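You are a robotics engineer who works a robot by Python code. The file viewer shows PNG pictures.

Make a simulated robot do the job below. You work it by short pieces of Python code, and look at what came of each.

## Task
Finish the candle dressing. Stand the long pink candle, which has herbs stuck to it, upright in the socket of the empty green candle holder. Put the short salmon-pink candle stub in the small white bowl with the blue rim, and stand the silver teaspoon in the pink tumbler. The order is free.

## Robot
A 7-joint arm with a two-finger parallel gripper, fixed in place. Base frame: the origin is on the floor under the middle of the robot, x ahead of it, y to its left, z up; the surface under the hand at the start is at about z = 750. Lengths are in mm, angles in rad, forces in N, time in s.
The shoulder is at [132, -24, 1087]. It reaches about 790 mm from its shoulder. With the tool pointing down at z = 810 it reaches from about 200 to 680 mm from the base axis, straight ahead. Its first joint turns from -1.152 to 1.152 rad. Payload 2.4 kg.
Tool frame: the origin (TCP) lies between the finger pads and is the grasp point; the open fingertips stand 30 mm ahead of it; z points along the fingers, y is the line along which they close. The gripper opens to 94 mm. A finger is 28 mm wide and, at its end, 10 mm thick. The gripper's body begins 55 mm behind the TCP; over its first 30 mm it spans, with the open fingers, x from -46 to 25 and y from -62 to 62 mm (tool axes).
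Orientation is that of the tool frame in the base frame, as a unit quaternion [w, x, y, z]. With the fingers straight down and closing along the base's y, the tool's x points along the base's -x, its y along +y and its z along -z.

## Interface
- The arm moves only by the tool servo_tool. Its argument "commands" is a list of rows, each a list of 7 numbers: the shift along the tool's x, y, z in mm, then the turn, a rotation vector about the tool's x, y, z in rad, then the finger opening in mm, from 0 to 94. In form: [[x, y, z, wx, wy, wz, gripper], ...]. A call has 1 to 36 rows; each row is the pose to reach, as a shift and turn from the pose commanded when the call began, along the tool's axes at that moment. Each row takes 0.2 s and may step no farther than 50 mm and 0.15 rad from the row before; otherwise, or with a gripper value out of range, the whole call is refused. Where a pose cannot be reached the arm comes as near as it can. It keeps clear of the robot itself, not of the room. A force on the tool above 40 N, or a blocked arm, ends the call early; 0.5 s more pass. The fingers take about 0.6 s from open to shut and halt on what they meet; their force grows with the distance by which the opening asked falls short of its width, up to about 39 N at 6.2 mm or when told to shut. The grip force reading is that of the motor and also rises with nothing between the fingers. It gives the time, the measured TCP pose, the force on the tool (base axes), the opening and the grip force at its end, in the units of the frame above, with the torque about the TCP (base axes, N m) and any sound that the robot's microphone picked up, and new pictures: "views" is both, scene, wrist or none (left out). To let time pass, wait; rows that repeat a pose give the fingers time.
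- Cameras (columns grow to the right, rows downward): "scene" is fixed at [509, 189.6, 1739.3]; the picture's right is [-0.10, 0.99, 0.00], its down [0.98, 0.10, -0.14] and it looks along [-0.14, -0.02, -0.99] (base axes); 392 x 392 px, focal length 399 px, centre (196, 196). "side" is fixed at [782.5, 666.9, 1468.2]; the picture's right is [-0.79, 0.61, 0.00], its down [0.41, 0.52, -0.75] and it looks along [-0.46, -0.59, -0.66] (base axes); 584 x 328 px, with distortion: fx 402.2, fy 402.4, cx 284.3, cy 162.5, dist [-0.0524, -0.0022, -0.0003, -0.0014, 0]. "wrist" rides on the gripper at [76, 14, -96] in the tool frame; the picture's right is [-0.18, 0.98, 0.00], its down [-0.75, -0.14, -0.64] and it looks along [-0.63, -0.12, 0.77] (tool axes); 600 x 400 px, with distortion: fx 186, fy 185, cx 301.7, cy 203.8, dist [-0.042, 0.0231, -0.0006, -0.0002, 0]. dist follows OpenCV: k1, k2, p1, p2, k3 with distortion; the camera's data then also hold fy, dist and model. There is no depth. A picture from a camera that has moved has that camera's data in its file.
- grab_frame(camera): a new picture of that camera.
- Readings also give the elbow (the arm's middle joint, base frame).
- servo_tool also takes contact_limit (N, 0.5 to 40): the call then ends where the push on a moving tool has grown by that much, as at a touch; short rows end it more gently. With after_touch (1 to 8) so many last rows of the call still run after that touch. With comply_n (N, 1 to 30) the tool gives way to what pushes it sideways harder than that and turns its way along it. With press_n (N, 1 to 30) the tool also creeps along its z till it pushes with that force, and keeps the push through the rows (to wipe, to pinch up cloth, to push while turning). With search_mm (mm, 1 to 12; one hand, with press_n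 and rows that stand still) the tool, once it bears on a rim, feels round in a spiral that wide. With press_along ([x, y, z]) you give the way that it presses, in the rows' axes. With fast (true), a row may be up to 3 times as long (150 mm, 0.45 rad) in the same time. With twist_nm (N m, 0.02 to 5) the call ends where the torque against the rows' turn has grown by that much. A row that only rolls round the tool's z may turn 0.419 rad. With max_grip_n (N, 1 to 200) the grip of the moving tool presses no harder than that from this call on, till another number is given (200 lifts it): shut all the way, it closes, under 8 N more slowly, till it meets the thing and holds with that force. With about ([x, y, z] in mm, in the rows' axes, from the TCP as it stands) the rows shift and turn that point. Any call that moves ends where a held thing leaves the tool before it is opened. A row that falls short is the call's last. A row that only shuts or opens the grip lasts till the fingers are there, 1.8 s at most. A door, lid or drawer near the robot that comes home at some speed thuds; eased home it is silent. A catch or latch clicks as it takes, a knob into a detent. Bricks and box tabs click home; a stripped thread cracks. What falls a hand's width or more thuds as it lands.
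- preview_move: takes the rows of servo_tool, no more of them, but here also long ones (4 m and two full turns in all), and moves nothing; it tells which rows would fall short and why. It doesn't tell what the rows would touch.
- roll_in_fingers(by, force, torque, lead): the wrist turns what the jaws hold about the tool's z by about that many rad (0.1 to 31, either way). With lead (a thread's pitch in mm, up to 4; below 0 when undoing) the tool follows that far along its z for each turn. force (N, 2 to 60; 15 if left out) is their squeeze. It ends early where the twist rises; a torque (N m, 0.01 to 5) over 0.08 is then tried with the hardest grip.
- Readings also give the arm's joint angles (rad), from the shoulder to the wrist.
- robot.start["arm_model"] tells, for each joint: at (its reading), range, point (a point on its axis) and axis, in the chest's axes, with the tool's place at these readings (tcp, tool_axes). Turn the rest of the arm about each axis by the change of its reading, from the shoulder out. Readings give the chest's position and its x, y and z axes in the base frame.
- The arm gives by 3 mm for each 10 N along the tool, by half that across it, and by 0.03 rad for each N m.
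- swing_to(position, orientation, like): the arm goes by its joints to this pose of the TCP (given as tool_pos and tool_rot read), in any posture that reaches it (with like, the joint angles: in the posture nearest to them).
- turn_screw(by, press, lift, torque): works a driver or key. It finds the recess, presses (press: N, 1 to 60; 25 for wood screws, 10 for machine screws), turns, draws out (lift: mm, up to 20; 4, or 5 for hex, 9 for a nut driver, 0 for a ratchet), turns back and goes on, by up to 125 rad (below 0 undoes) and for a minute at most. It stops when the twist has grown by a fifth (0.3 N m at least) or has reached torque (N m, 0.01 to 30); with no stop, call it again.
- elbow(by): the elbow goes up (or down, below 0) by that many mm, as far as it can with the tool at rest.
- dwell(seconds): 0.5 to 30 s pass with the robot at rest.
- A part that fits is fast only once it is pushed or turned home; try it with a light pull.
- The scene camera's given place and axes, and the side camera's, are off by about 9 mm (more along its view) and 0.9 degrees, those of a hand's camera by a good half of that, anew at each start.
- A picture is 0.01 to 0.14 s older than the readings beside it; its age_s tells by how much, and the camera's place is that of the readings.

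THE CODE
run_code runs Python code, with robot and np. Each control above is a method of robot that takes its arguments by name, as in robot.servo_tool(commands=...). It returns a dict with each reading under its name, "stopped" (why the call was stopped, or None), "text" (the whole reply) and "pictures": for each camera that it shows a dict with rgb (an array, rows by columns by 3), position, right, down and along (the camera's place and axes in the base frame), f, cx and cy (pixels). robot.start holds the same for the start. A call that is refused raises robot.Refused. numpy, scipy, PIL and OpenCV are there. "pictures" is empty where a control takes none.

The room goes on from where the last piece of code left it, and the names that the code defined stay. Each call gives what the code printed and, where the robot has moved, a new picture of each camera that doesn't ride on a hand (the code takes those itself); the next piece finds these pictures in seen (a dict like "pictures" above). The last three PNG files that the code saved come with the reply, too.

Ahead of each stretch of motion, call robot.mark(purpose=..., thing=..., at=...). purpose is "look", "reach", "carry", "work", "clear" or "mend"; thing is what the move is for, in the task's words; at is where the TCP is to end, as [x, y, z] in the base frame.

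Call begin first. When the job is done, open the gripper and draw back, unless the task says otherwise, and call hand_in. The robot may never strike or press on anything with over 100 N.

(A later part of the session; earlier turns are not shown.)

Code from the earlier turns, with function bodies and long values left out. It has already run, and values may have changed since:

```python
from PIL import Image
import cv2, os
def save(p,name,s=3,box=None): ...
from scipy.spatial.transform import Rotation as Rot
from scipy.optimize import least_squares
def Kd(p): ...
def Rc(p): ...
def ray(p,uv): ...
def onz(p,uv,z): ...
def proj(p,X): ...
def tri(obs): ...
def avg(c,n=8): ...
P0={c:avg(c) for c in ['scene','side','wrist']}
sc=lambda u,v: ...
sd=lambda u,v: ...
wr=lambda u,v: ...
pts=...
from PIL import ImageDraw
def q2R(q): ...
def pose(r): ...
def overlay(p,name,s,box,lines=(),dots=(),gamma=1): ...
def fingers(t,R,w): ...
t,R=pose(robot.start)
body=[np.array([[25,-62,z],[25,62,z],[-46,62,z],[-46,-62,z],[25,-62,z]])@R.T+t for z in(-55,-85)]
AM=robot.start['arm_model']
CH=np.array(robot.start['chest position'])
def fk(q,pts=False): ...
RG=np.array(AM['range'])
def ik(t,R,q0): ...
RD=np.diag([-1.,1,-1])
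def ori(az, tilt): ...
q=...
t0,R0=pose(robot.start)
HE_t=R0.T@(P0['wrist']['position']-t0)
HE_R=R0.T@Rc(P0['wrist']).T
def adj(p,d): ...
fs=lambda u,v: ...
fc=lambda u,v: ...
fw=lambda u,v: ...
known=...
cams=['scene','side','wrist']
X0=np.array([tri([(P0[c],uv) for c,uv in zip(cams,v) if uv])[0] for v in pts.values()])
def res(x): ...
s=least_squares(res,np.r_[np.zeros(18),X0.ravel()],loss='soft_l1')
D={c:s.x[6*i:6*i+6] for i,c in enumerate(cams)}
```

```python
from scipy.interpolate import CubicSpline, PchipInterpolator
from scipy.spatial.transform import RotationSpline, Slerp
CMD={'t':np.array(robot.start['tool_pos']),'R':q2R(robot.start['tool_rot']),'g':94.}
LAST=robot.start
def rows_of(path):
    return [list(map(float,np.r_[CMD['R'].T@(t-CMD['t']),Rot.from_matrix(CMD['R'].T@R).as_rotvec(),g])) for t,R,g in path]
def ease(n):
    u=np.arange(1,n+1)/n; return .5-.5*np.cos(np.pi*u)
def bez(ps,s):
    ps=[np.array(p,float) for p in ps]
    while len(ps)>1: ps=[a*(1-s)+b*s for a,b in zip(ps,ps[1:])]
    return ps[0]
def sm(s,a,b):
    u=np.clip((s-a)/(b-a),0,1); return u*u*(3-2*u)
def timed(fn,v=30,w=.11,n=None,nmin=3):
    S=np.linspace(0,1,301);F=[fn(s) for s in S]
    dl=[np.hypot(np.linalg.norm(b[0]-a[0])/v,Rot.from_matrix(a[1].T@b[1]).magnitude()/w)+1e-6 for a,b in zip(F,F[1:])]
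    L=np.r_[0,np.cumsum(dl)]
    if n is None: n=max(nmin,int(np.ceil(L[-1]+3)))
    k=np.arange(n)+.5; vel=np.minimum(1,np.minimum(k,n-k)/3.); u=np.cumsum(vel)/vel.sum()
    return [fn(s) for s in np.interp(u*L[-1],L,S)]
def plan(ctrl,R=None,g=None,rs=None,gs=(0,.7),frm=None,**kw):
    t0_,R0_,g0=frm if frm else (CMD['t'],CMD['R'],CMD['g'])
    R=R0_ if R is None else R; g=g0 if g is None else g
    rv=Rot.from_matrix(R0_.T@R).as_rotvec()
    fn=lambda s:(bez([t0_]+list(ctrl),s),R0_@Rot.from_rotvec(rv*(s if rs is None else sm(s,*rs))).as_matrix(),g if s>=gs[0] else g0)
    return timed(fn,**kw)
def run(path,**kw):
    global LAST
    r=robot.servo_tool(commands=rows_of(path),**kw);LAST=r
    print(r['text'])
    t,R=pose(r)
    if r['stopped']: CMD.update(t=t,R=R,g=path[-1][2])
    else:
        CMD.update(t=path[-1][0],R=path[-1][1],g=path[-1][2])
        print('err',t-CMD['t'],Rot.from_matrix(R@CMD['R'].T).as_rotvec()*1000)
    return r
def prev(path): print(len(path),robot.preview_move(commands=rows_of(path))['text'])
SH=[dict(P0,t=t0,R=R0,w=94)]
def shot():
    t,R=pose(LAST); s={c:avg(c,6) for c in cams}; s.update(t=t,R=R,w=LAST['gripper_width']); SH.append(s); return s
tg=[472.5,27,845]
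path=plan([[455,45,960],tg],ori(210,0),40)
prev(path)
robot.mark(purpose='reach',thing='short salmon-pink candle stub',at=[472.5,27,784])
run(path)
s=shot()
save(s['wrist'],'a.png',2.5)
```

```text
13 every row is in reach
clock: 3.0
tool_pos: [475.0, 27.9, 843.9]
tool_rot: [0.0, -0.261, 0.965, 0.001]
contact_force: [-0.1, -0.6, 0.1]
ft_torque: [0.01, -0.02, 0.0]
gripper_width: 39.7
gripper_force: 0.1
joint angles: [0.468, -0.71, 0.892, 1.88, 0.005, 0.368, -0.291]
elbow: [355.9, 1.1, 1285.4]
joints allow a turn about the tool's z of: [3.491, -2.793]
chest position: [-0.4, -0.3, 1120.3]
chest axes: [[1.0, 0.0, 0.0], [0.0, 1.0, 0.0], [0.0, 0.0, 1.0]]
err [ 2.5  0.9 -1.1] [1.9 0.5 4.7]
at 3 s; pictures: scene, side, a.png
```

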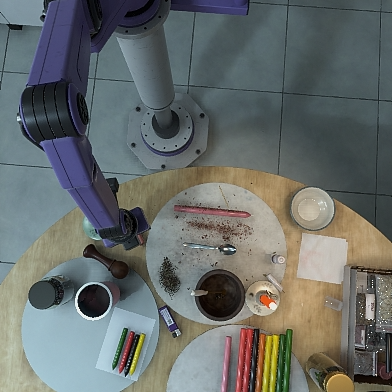

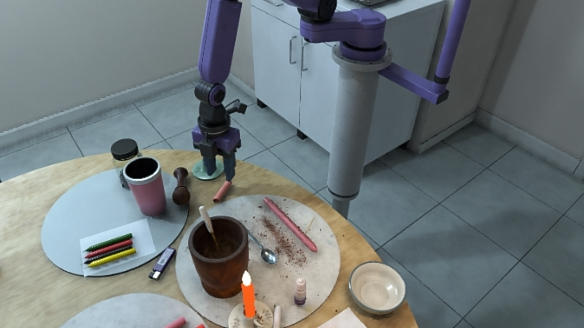

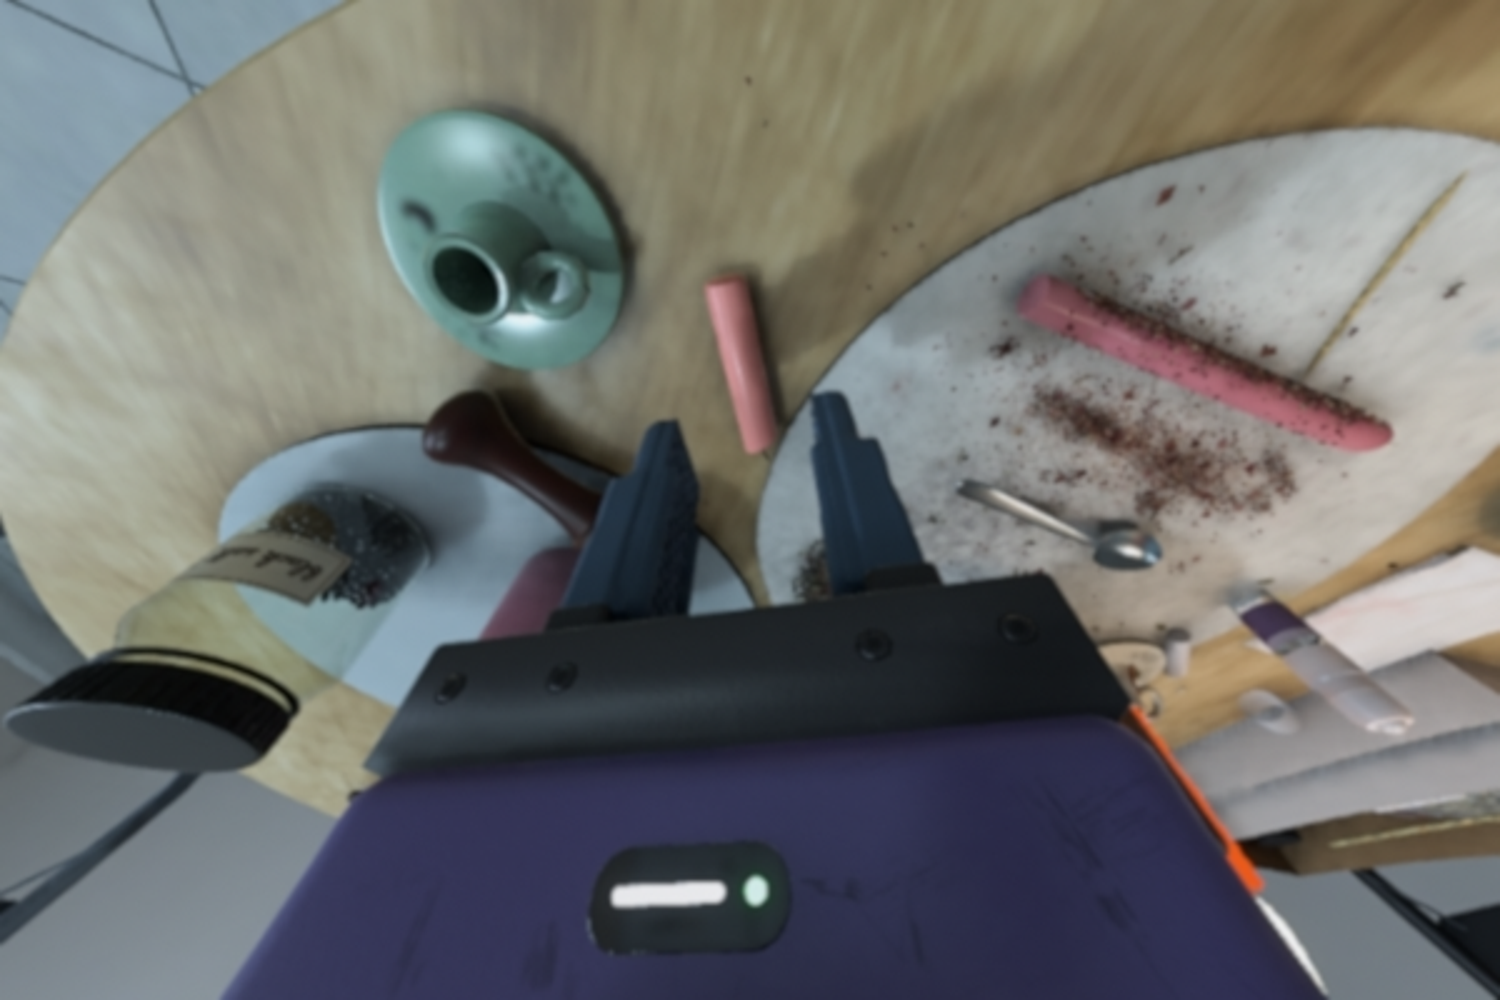

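```python
def cam(i,c,DD=None):
    return adj(SH[i][c],(DD or D)[c])
def ortho(p,z,xr,yr,res=.5):
    xs=np.arange(xr[0],xr[1],res);ys=np.arange(yr[0],yr[1],res)
    X,Y=np.meshgrid(xs,ys,indexing='ij');G=np.c_[X.ravel(),Y.ravel(),np.full(X.size,z)]
    uv=fproj(p,G).reshape(X.shape+(2,)).astype(np.float32)
    return cv2.remap(p['rgb'],uv[...,0],uv[...,1],cv2.INTER_CUBIC)
def fproj(p,X):
    K,d=Kd(p);c=(np.atleast_2d(X)-p['position'])@Rc(p).T
    zz=np.maximum(c[:,2],1e-3);x=c[:,0]/zz;y=c[:,1]/zz;r2=x*x+y*y
    k=1+d[0]*r2+d[1]*r2**2+d[4]*r2**3
    return np.c_[K[0,0]*(x*k+2*d[2]*x*y+d[3]*(r2+2*x*x))+K[0,2],K[1,1]*(y*k+d[2]*(r2+2*y*y)+2*d[3]*x*y)+K[1,2]]
xr=(320,580);yr=(-20,330)
ims=[ortho(cam(i,c),755,xr,yr) for i,c in[(0,'wrist'),(1,'wrist'),(0,'scene'),(0,'side')]]
Image.fromarray(np.vstack([np.hstack(ims[:2]),np.hstack(ims[2:])])).save('a.png')
save(SH[1]['wrist'],'b.png',7,(140,20,370,200))
save(SH[1]['wrist'],'c.png',7,(370,55,600,240))
```

```text
at 3 s; pictures: a.png, b.png, c.png
```

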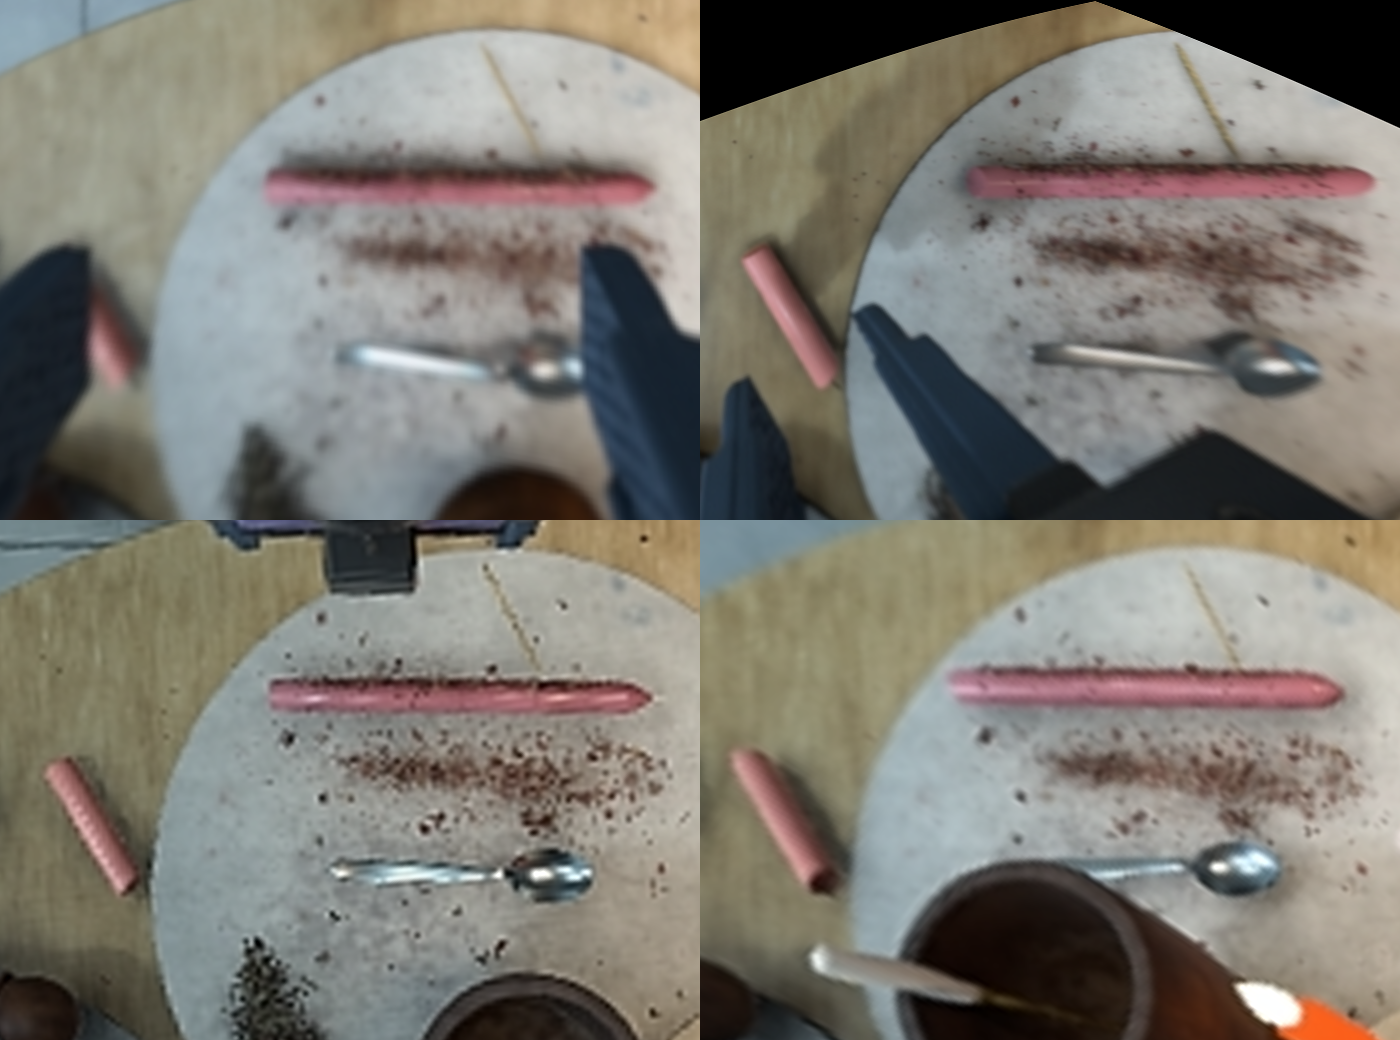

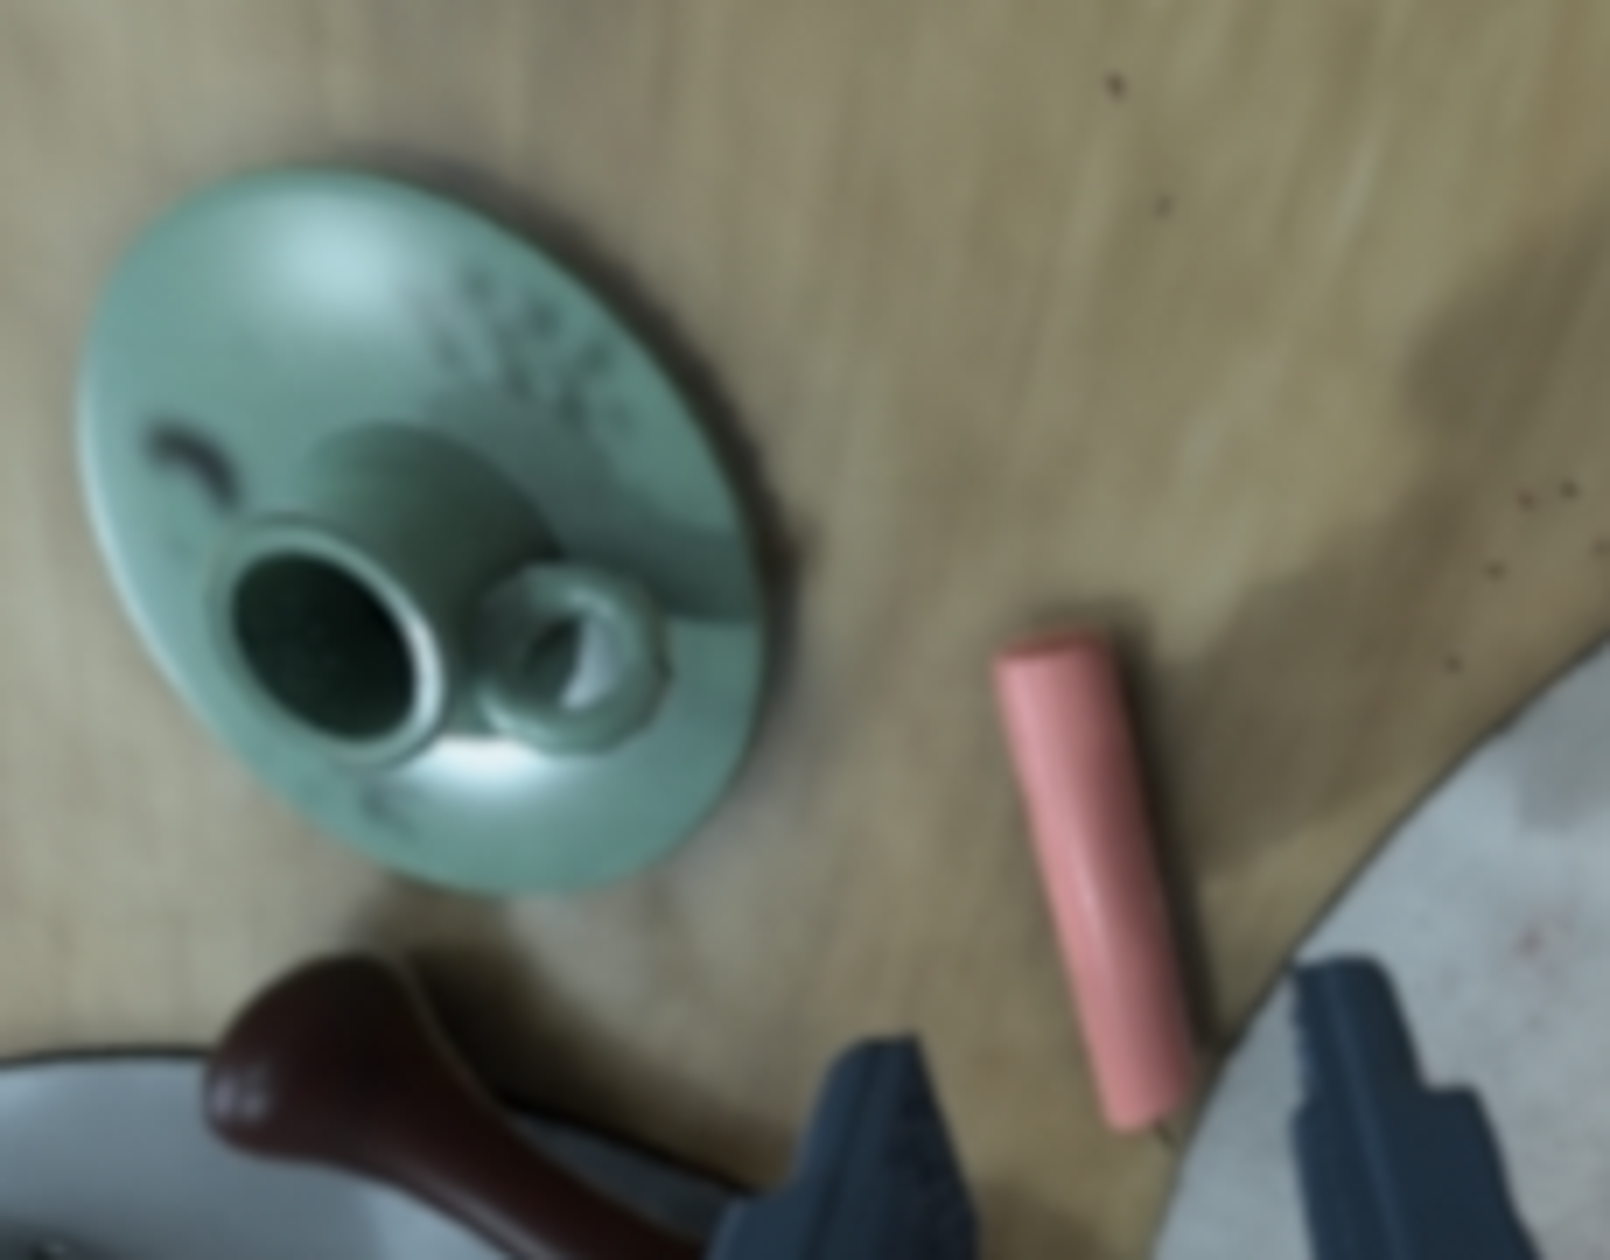

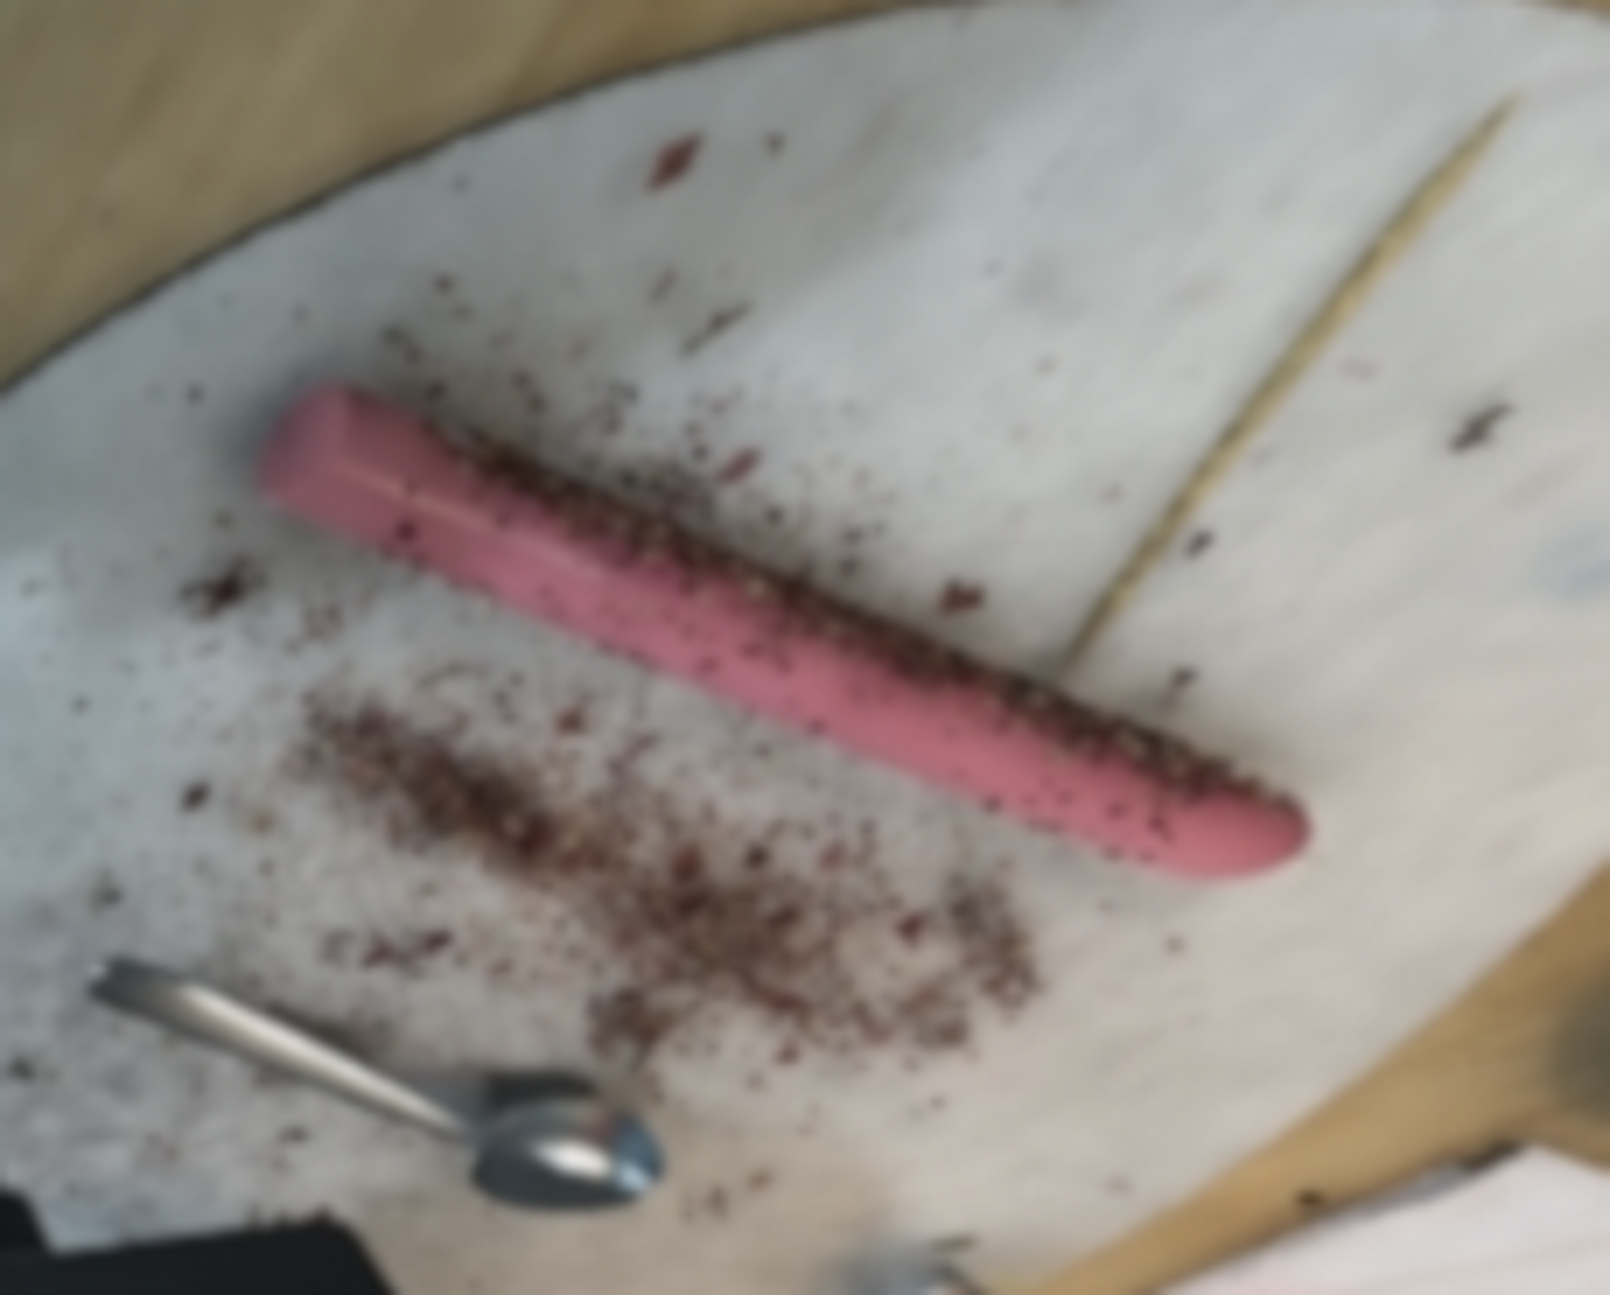

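```python
from scipy.ndimage import gaussian_filter, map_coordinates
o2=lambda u,v:(320+v*.5,-20+u*.5)
# landmarks: name->(x,y,plane)
LM={i:(*o2(u,v-520),pl) for i,(u,v,pl) in enumerate([(321,618,0),(288,739,0),(323,797,0),(563,604,0),(432,823,0),(497,952,0),(334,915,0),(400,768,0),(535,820,0),(620,585,0),(645,540,1),(457,913,0),(520,775,0),(630,770,0),(270,990,0),(660,880,0),(350,1000,0),(324,838,0),(37,662,1)])}
ZP=[754.,751.]
def bp(im):
    g=np.log(im.astype(np.float32).mean(2)+5); return (gaussian_filter(g,2.2)-gaussian_filter(g,9)).astype(np.float32)
def match(pa,pb,x,y,z,h=9,sr=5):
    A=bp(ortho(pa,z,(x-20,x+20.01),(y-20,y+20.01)));B=bp(ortho(pb,z,(x-20,x+20.01),(y-20,y+20.01)))
    a=A[40-2*h:41+2*h,40-2*h:41+2*h];m=2*(h+sr);b=B[40-m:41+m,40-m:41+m]
    c=cv2.matchTemplate(b,a,cv2.TM_CCOEFF_NORMED);i,j=np.unravel_index(c.argmax(),c.shape)
    if min(i,j)==0 or max(i,j)==c.shape[0]-1: return None
    f=lambda l,m_,r:.5*(l-r)/(l-2*m_+r)
    dx=(i+f(*c[i-1:i+2,j])-2*sr)*.5;dy=(j+f(*c[i,j-1:j+2])-2*sr)*.5
    return c.max(),fproj(pb,np.array([x+dx,y+dy,z]))[0],dx,dy
OBS={}
def add_view(i,c,thr=.72):
    ref=cam(0,'scene');out=[]
    for k,(x,y,pl) in LM.items():
        if (k,0,'scene') not in OBS: OBS[(k,0,'scene')]=fproj(ref,np.array([x,y,ZP[pl]]))[0]
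        x,y,z=onz(ref,OBS[(k,0,'scene')],ZP[pl])
        m=match(ref,cam(i,c),x,y,z)
        if m and m[0]>thr: OBS[(k,i,c)]=m[1];out.append((k,round(float(m[0]),2),round(float(m[2]),1),round(float(m[3]),1)))
    print(i,c,out)
for i,c in[(0,'wrist'),(1,'wrist'),(0,'side')]:add_view(i,c)
for k in ['socket','tumbler','bowl','bottle top','mortar','jar','napkin']:
    for c,uv in zip(cams,pts[k]):
        if uv:OBS[(k,0,c)]=np.array(uv)
OBS[('socket',1,'wrist')]=np.array([326/7+140-.5,646/7+20-.5])
OBS[('socket',0,'wrist')]=np.array([150/6+170-.5,640/6+90-.5])
OBS[('socket',0,'scene')]=np.array([258/10+70-.5,322/10+190-.5])
OBS[('socket',0,'side')]=np.array([363/10+170-.5,199/10+140-.5])
def BA():
    global D,ZP,PX,DV
    names=list(dict.fromkeys(k for k,_,_ in OBS));names=[n for n in names if sum(k==n for k,_,_ in OBS)>1]
    X0=np.array([tri([(cam(i,c),uv) for (k,i,c),uv in OBS.items() if k==n])[0] for n in names])
    views=list(dict.fromkeys((i,c) for _,i,c in OBS));nv=len(SH)
    G={v:([names.index(k) for (k,i,c) in OBS if (i,c)==v and k in names],np.array([uv for (k,i,c),uv in OBS.items() if (i,c)==v and k in names])) for v in views}
    def res(x):
        DD={c:x[6*i:6*i+6] for i,c in enumerate(cams)};zp=x[18:20];dv=x[20:20+6*nv].reshape(-1,6);X=x[20+6*nv:].reshape(-1,3);r=[]
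        for (i,c),(ix,uv) in G.items():
            p=adj(SH[i][c],DD[c]+(dv[i] if c=='wrist' else 0))
            sg=np.array([.25 if names[j] in LM else .5 for j in ix])[:,None]
            r+=list(((fproj(p,X[ix])-uv)/sg).ravel())
        for j,n in enumerate(names):
            if n in LM:r.append((X[j,2]-zp[LM[n][2]])/.3)
        for c,Xt,uv in known: r+=list((fproj(cam(0,c,DD),t0+R0@np.array(Xt))[0]-uv)/.8)
        r+=list(x[:18]/np.array([5,5,8,9,9,9]*2+[3,3,4,5,5,5]))
        r+=list((dv/np.array([.3,.3,.3,1,1,1])).ravel())
        return np.array(r)
    s=least_squares(res,np.r_[np.concatenate([D[c] for c in cams]),ZP,np.zeros(6*nv),X0.ravel()],loss='soft_l1')
    D={c:s.x[6*i:6*i+6] for i,c in enumerate(cams)};ZP=list(s.x[18:20]);DV=s.x[20:20+6*nv].reshape(-1,6)
    sd_=np.sqrt(np.diag(np.linalg.inv(s.jac.T@s.jac)))
    PX=dict(zip(names,s.x[20+6*nv:].reshape(-1,3)))
    print(D,np.array(ZP),'sd',sd_[12:20],'rms',np.std(s.fun),np.abs(s.fun).max());print(DV)
    print({k:v for k,v in PX.items() if k not in LM})
BA()
p=cam(1,'wrist');w1=lambda u,v:(u/7+140-.5,v/7+20-.5)
for uv in[(995,660),(1112,645),(1112,1125),(1194,1095),(1297,950),(1190,1125)]:print(uv,onz(p,w1(*uv),ZP[1]+7))
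ims=[ortho(cam(i,c),PX['socket'][2],(435,485),(-92,-42),.1) for i,c in[(0,'wrist'),(1,'wrist'),(0,'scene'),(0,'side')]]
Image.fromarray(np.vstack([np.hstack(ims[:2]),np.hstack(ims[2:])])).save('a.png')
overlay(p,'b.png',7,(200,90,400,260),fingers(SH[1]['t'],SH[1]['R'],SH[1]['w']),gamma=.6)
```

```text
0 wrist [(0, 0.94, 1.9, -0.7), (1, 0.87, 2.2, -1.4), (2, 0.9, 2.1, -0.2), (3, 0.95, 0.7, -0.1), (4, 0.76, 2.3, 0.3), (5, 0.8, 3.9, 0.5), (6, 0.74, 3.6, 0.6), (8, 0.73, 2.3, 0.7), (9, 0.96, 1.5, -0.1), (10, 0.91, 1.1, 0.0), (11, 0.77, 2.9, 0.2), (16, 0.79, 2.2, -0.1), (17, 0.85, 2.2, -0.4), (18, 0.86, 1.4, -0.6)]
1 wrist [(0, 0.93, 1.7, -2.1), (1, 0.93, 2.2, -2.3), (2, 0.94, 2.2, -1.7), (4, 0.82, 1.7, -0.5), (7, 0.75, 1.9, -1.5), (8, 0.75, 1.9, 0.2), (11, 0.79, 1.9, -0.3), (12, 0.75, 1.8, -0.3), (13, 0.76, 1.9, -0.7), (17, 0.89, 2.0, -1.8), (18, 0.82, 3.7, -2.9)]
0 side [(0, 0.94, -1.9, -1.2), (1, 0.93, -1.6, -2.6), (2, 0.94, -1.1, -1.7), (3, 0.97, -2.5, -0.4), (4, 0.89, -0.7, -1.0), (7, 0.73, -1.2, -2.4), (9, 0.94, -0.7, 0.5), (10, 0.91, -0.4, 0.7), (12, 0.75, -0.7, -0.4), (13, 0.83, -0.4, -0.5), (15, 0.86, -0.2, -0.3), (17, 0.75, -1.8, -1.9), (18, 0.79, -1.4, -1.1)]
{'scene': array([ -0. ,  -2.9,  -8.1, -11.2,  -8.6,  13.5]), 'side': array([  5.7,  -0.6,   0.5,  -5.2,  -5.9, -11.8]), 'wrist': array([ 2.1,  0.4, -1.3,  4.1, -3. ,  0.1])} [753.5 749. ] sd [0.7 0.6 1.  2.8 2.4 3.1 1.1 1.3] rms 0.5517459886998195 2.4460094789013738
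[[ 0.  -0.  -0.   0.1  0.4 -1. ]
 [ 0.1 -0.1 -0.1  0.2 -0.4  0.9]]
{'socket': array([463.9, -69.9, 785.4]), 'tumbler': array([634.1, -26.7, 882. ]), 'bowl': array([382.7, 450.3, 782.7]), 'bottle top': array([511. , 372.9, 831.1]), 'mortar': array([597.2, 238.8, 880.7]), 'jar': array([ 634.1, -144.9,  864.7]), 'napkin': array([440.9, 437.5, 751.6])}
(995, 660) [448.8   0.4 756. ]
(1112, 645) [441.9  14.4 756. ]
(1112, 1125) [512.6  38.7 756. ]
(1194, 1095) [502.6  49.5 756. ]
(1297, 950) [473.4  55.  756. ]
(1190, 1125) [508.2  51.  756. ]
at 3 s; pictures: a.png, b.png
```

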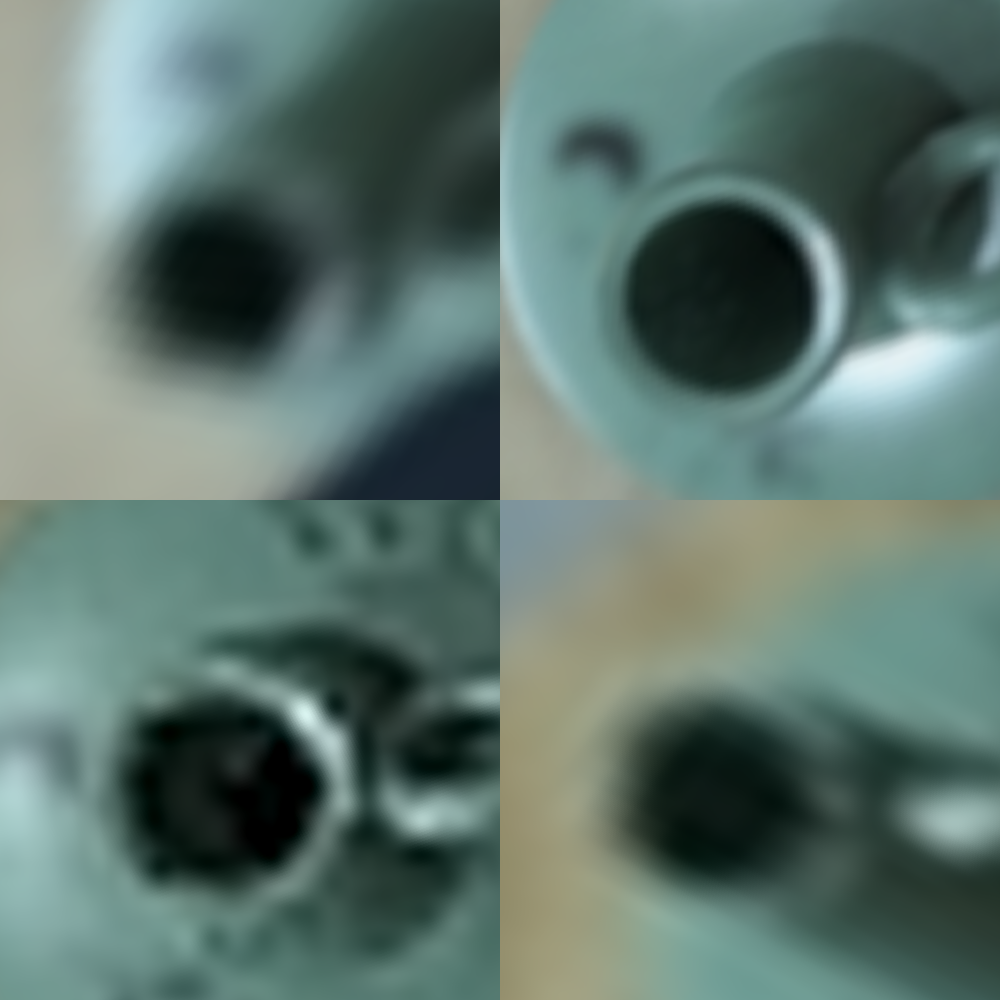

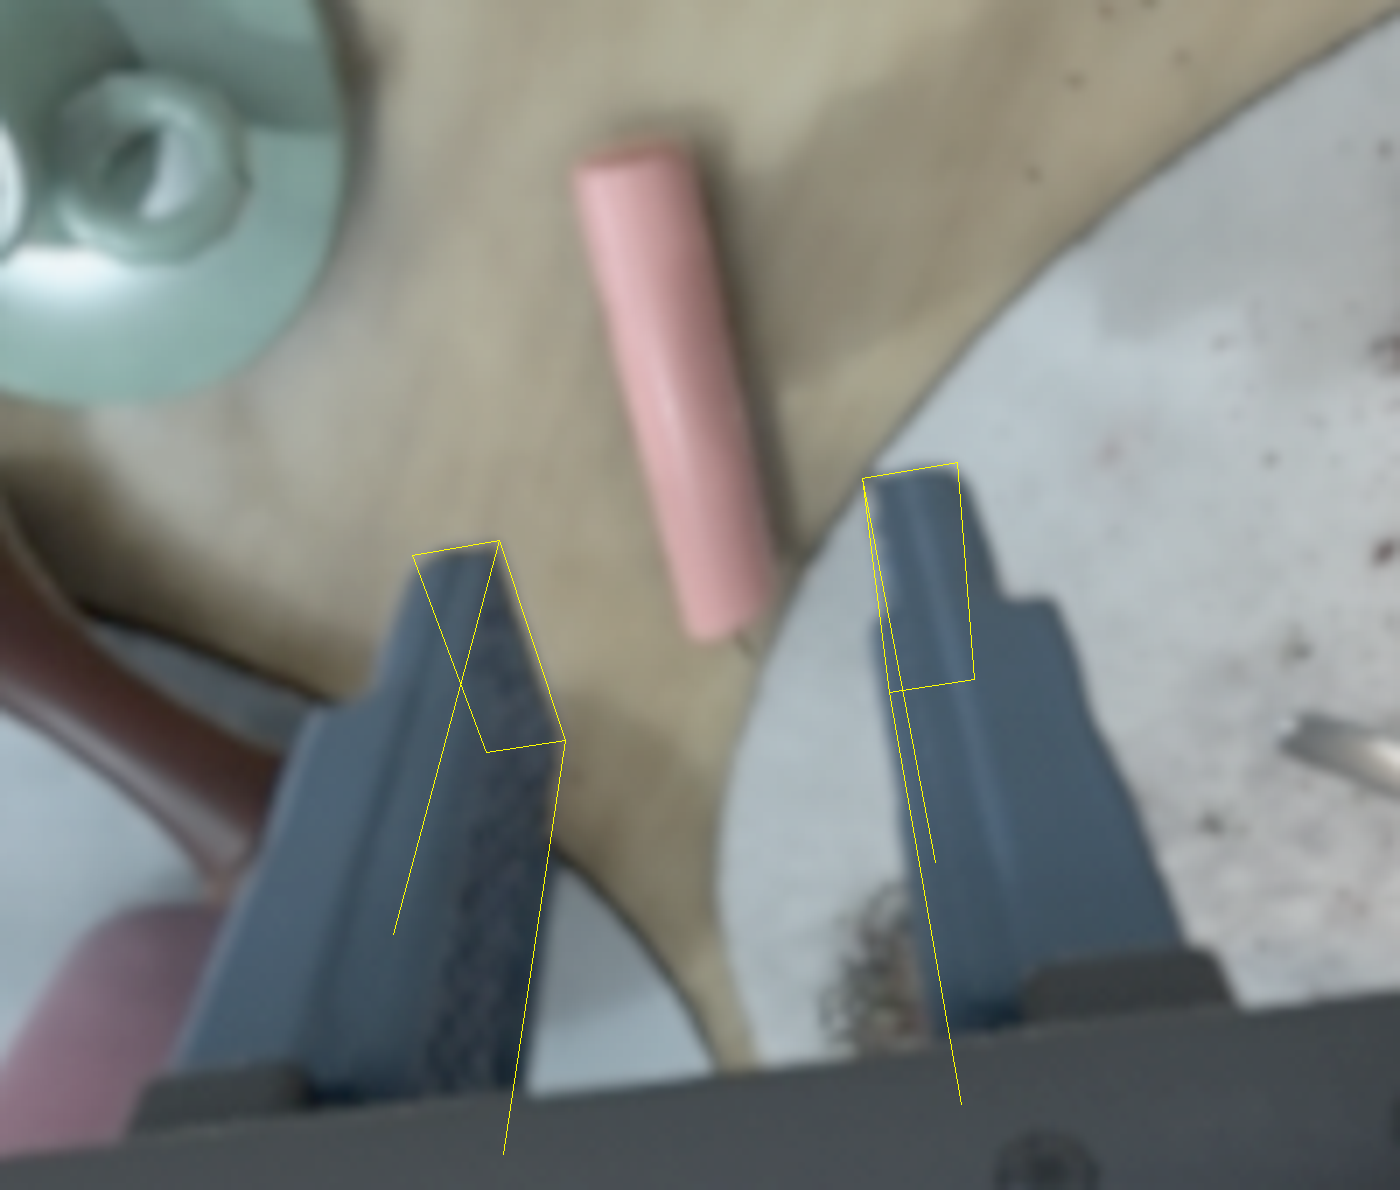

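```python
run(plan([[471.5,23.5,784.2]],g=32,n=6))
run([(CMD['t'],CMD['R'],0)],max_grip_n=15)
s=shot()
save(s['wrist'],'a.png',2.5)
p=cam(0,'scene')
for uv in[(1192,277),(1276,277),(1234,233),(1234,322)]:print(onz(p,sc(*uv),756))
for uv in[(1160,273),(1342,273),(1251,183),(1251,363)]:print(onz(p,sc(*uv),785))
print(tri([(p,sc(1234,278)),(cam(0,'side'),sd(1173,673))]))
save(P0['scene'],'b.png',12,(280,175,345,240))
save(P0['side'],'c.png',12,(340,250,415,325))
```

```text
clock: 4.7
tool_pos: [473.6, 23.8, 783.2]
tool_rot: [0.001, -0.261, 0.965, 0.001]
contact_force: [-0.5, 0.7, -0.7]
ft_torque: [0.01, -0.04, -0.01]
gripper_width: 31.8
gripper_force: 0.1
joint angles: [0.459, -0.689, 1.077, 1.81, 0.009, 0.253, -0.305]
elbow: [382.9, 1.8, 1236.9]
joints allow a turn about the tool's z of: [3.491, -2.793]
chest position: [-0.4, -0.3, 1120.3]
chest axes: [[1.0, 0.0, 0.0], [0.0, 1.0, 0.0], [0.0, 0.0, 1.0]]
err [ 2.1  0.3 -1. ] [ 2.5 -1.4  4.7]
clock: 6.2
tool_pos: [473.7, 23.8, 783.2]
tool_rot: [0.001, -0.261, 0.965, 0.001]
contact_force: [0.0, -1.0, 0.5]
mean force: [-0.07, -0.03, 0.24]
ft_torque: [-0.01, 0.02, 0.02]
gripper_width: 14.5
gripper_force: 15.3
joint angles: [0.459, -0.689, 1.077, 1.81, 0.009, 0.251, -0.305]
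elbow: [382.9, 1.8, 1236.9]
joints allow a turn about the tool's z of: [3.491, -2.793]
chest position: [-0.4, -0.3, 1120.3]
chest axes: [[1.0, 0.0, 0.0], [0.0, 1.0, 0.0], [0.0, 0.0, 1.0]]
err [ 2.2  0.3 -1. ] [ 2.5 -1.4  4.7]
[384.1 421.8 756. ]
[379.3 473.8 756. ]
[354.1 446.3 756. ]
[409.7 449.3 756. ]
[387.  395.6 785. ]
[377.  504.9 785. ]
[326.9 447.4 785. ]
[436.3 453.2 785. ]
(array([382.1, 447.5, 759.3]), [0.8, 0.8])
at 6 s; pictures: scene, side, a.png, b.png, c.png
```

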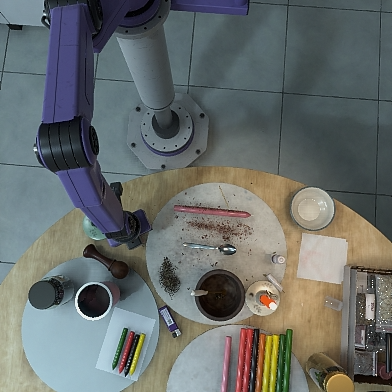

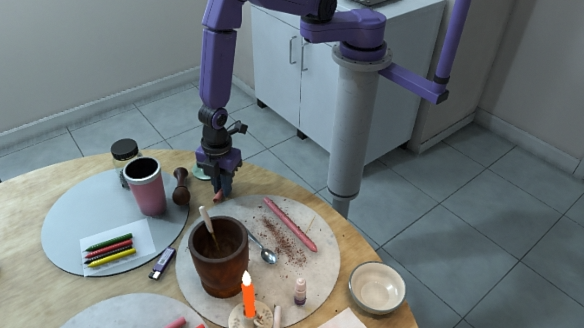

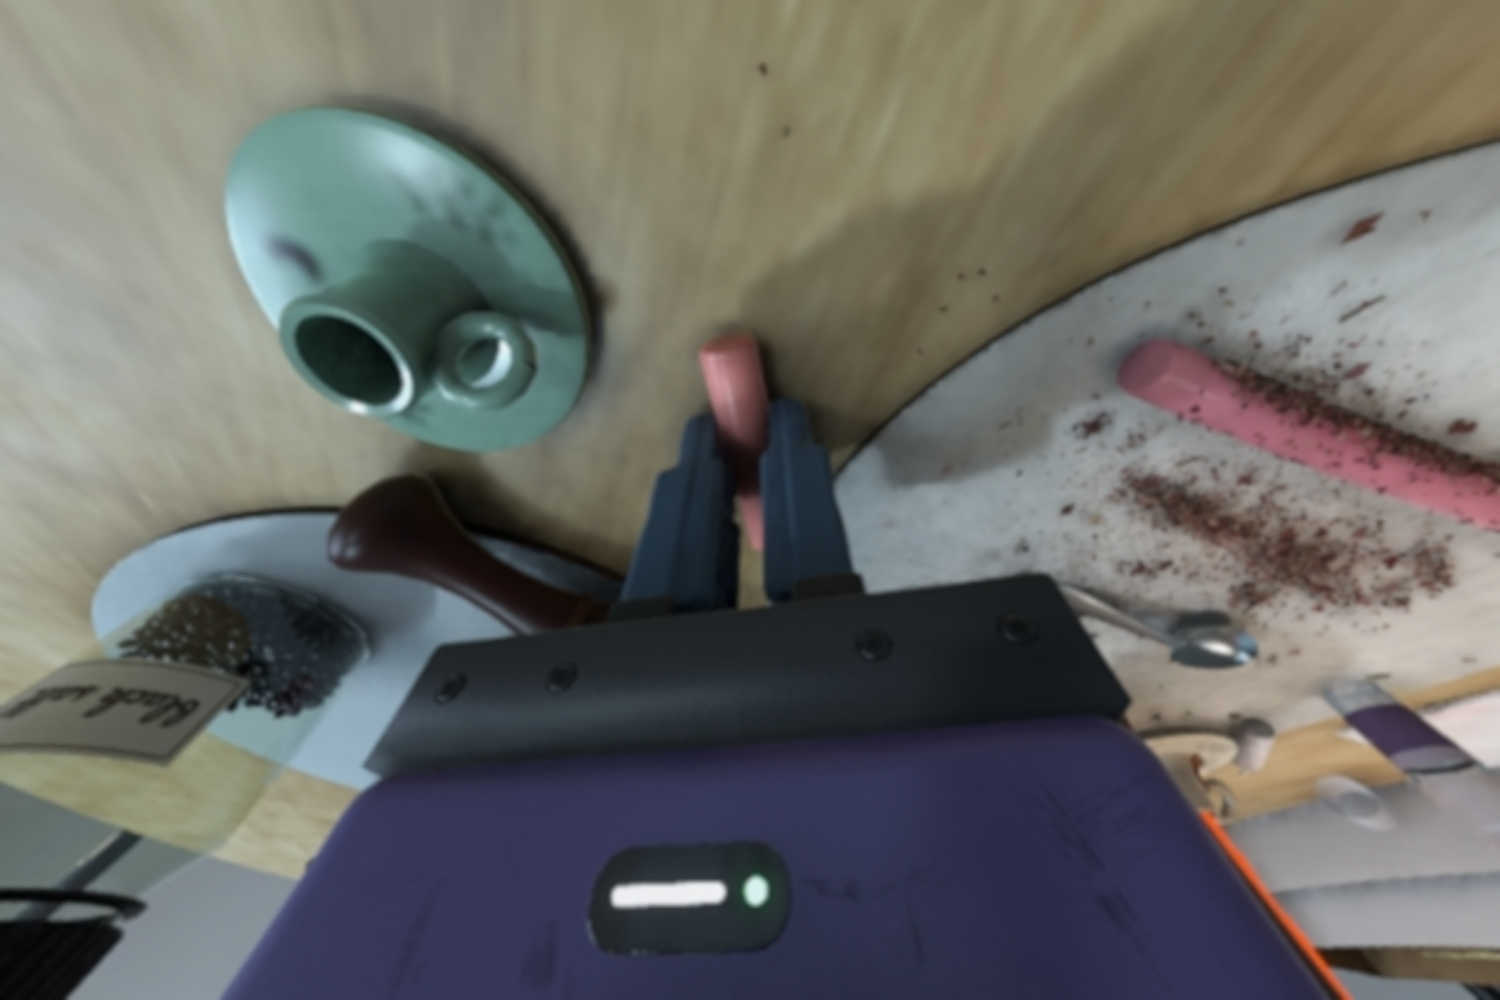

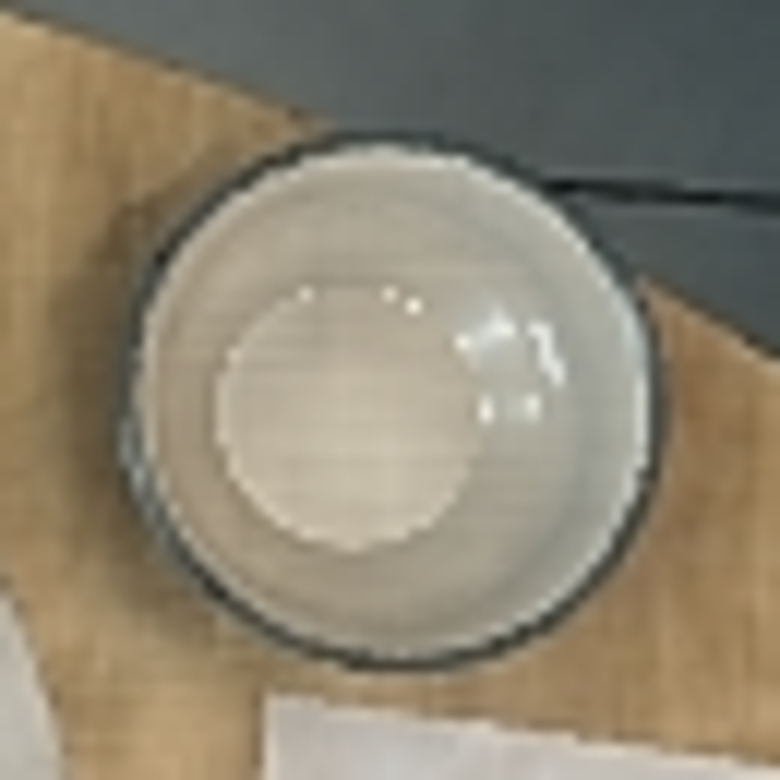

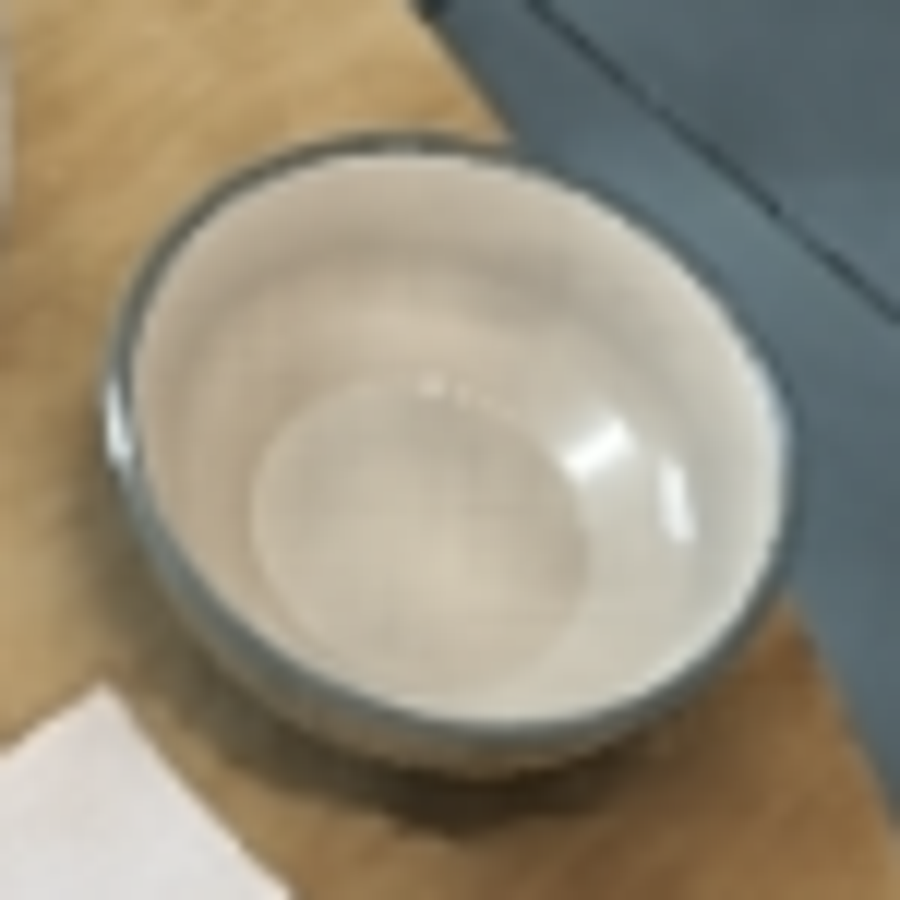

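```python
robot.mark(purpose='carry',thing='short salmon-pink candle stub',at=[382,448,796])
path=plan([[468,25,930],[420,220,930],[380,448,940],[380,448,812]],ori(170,0),rs=(.1,.9),v=38)
prev(path)
run(path)
s=shot()
save(s['wrist'],'a.png',2.5)
save(SH[2]['wrist'],'b.png',7,(85,15,325,190))
```

```text
20 every row is in reach
clock: 10.7
tool_pos: [380.3, 449.1, 811.7]
tool_rot: [0.001, 0.085, 0.996, -0.001]
contact_force: [0.0, 0.8, -0.3]
ft_torque: [-0.01, -0.01, 0.02]
gripper_width: 14.5
gripper_force: 15.4
joint angles: [-0.361, -0.646, 1.208, 1.234, -0.003, 0.7, 1.182]
elbow: [276.0, 284.6, 1200.0]
joints allow a turn about the tool's z of: [1.92, -4.189]
chest position: [-0.4, -0.3, 1120.3]
chest axes: [[1.0, 0.0, 0.0], [0.0, 1.0, 0.0], [0.0, 0.0, 1.0]]
err [ 0.3  1.1 -0.3] [-2.2 -1.8  4.3]
at 11 s; pictures: scene, side, a.png, b.png
```

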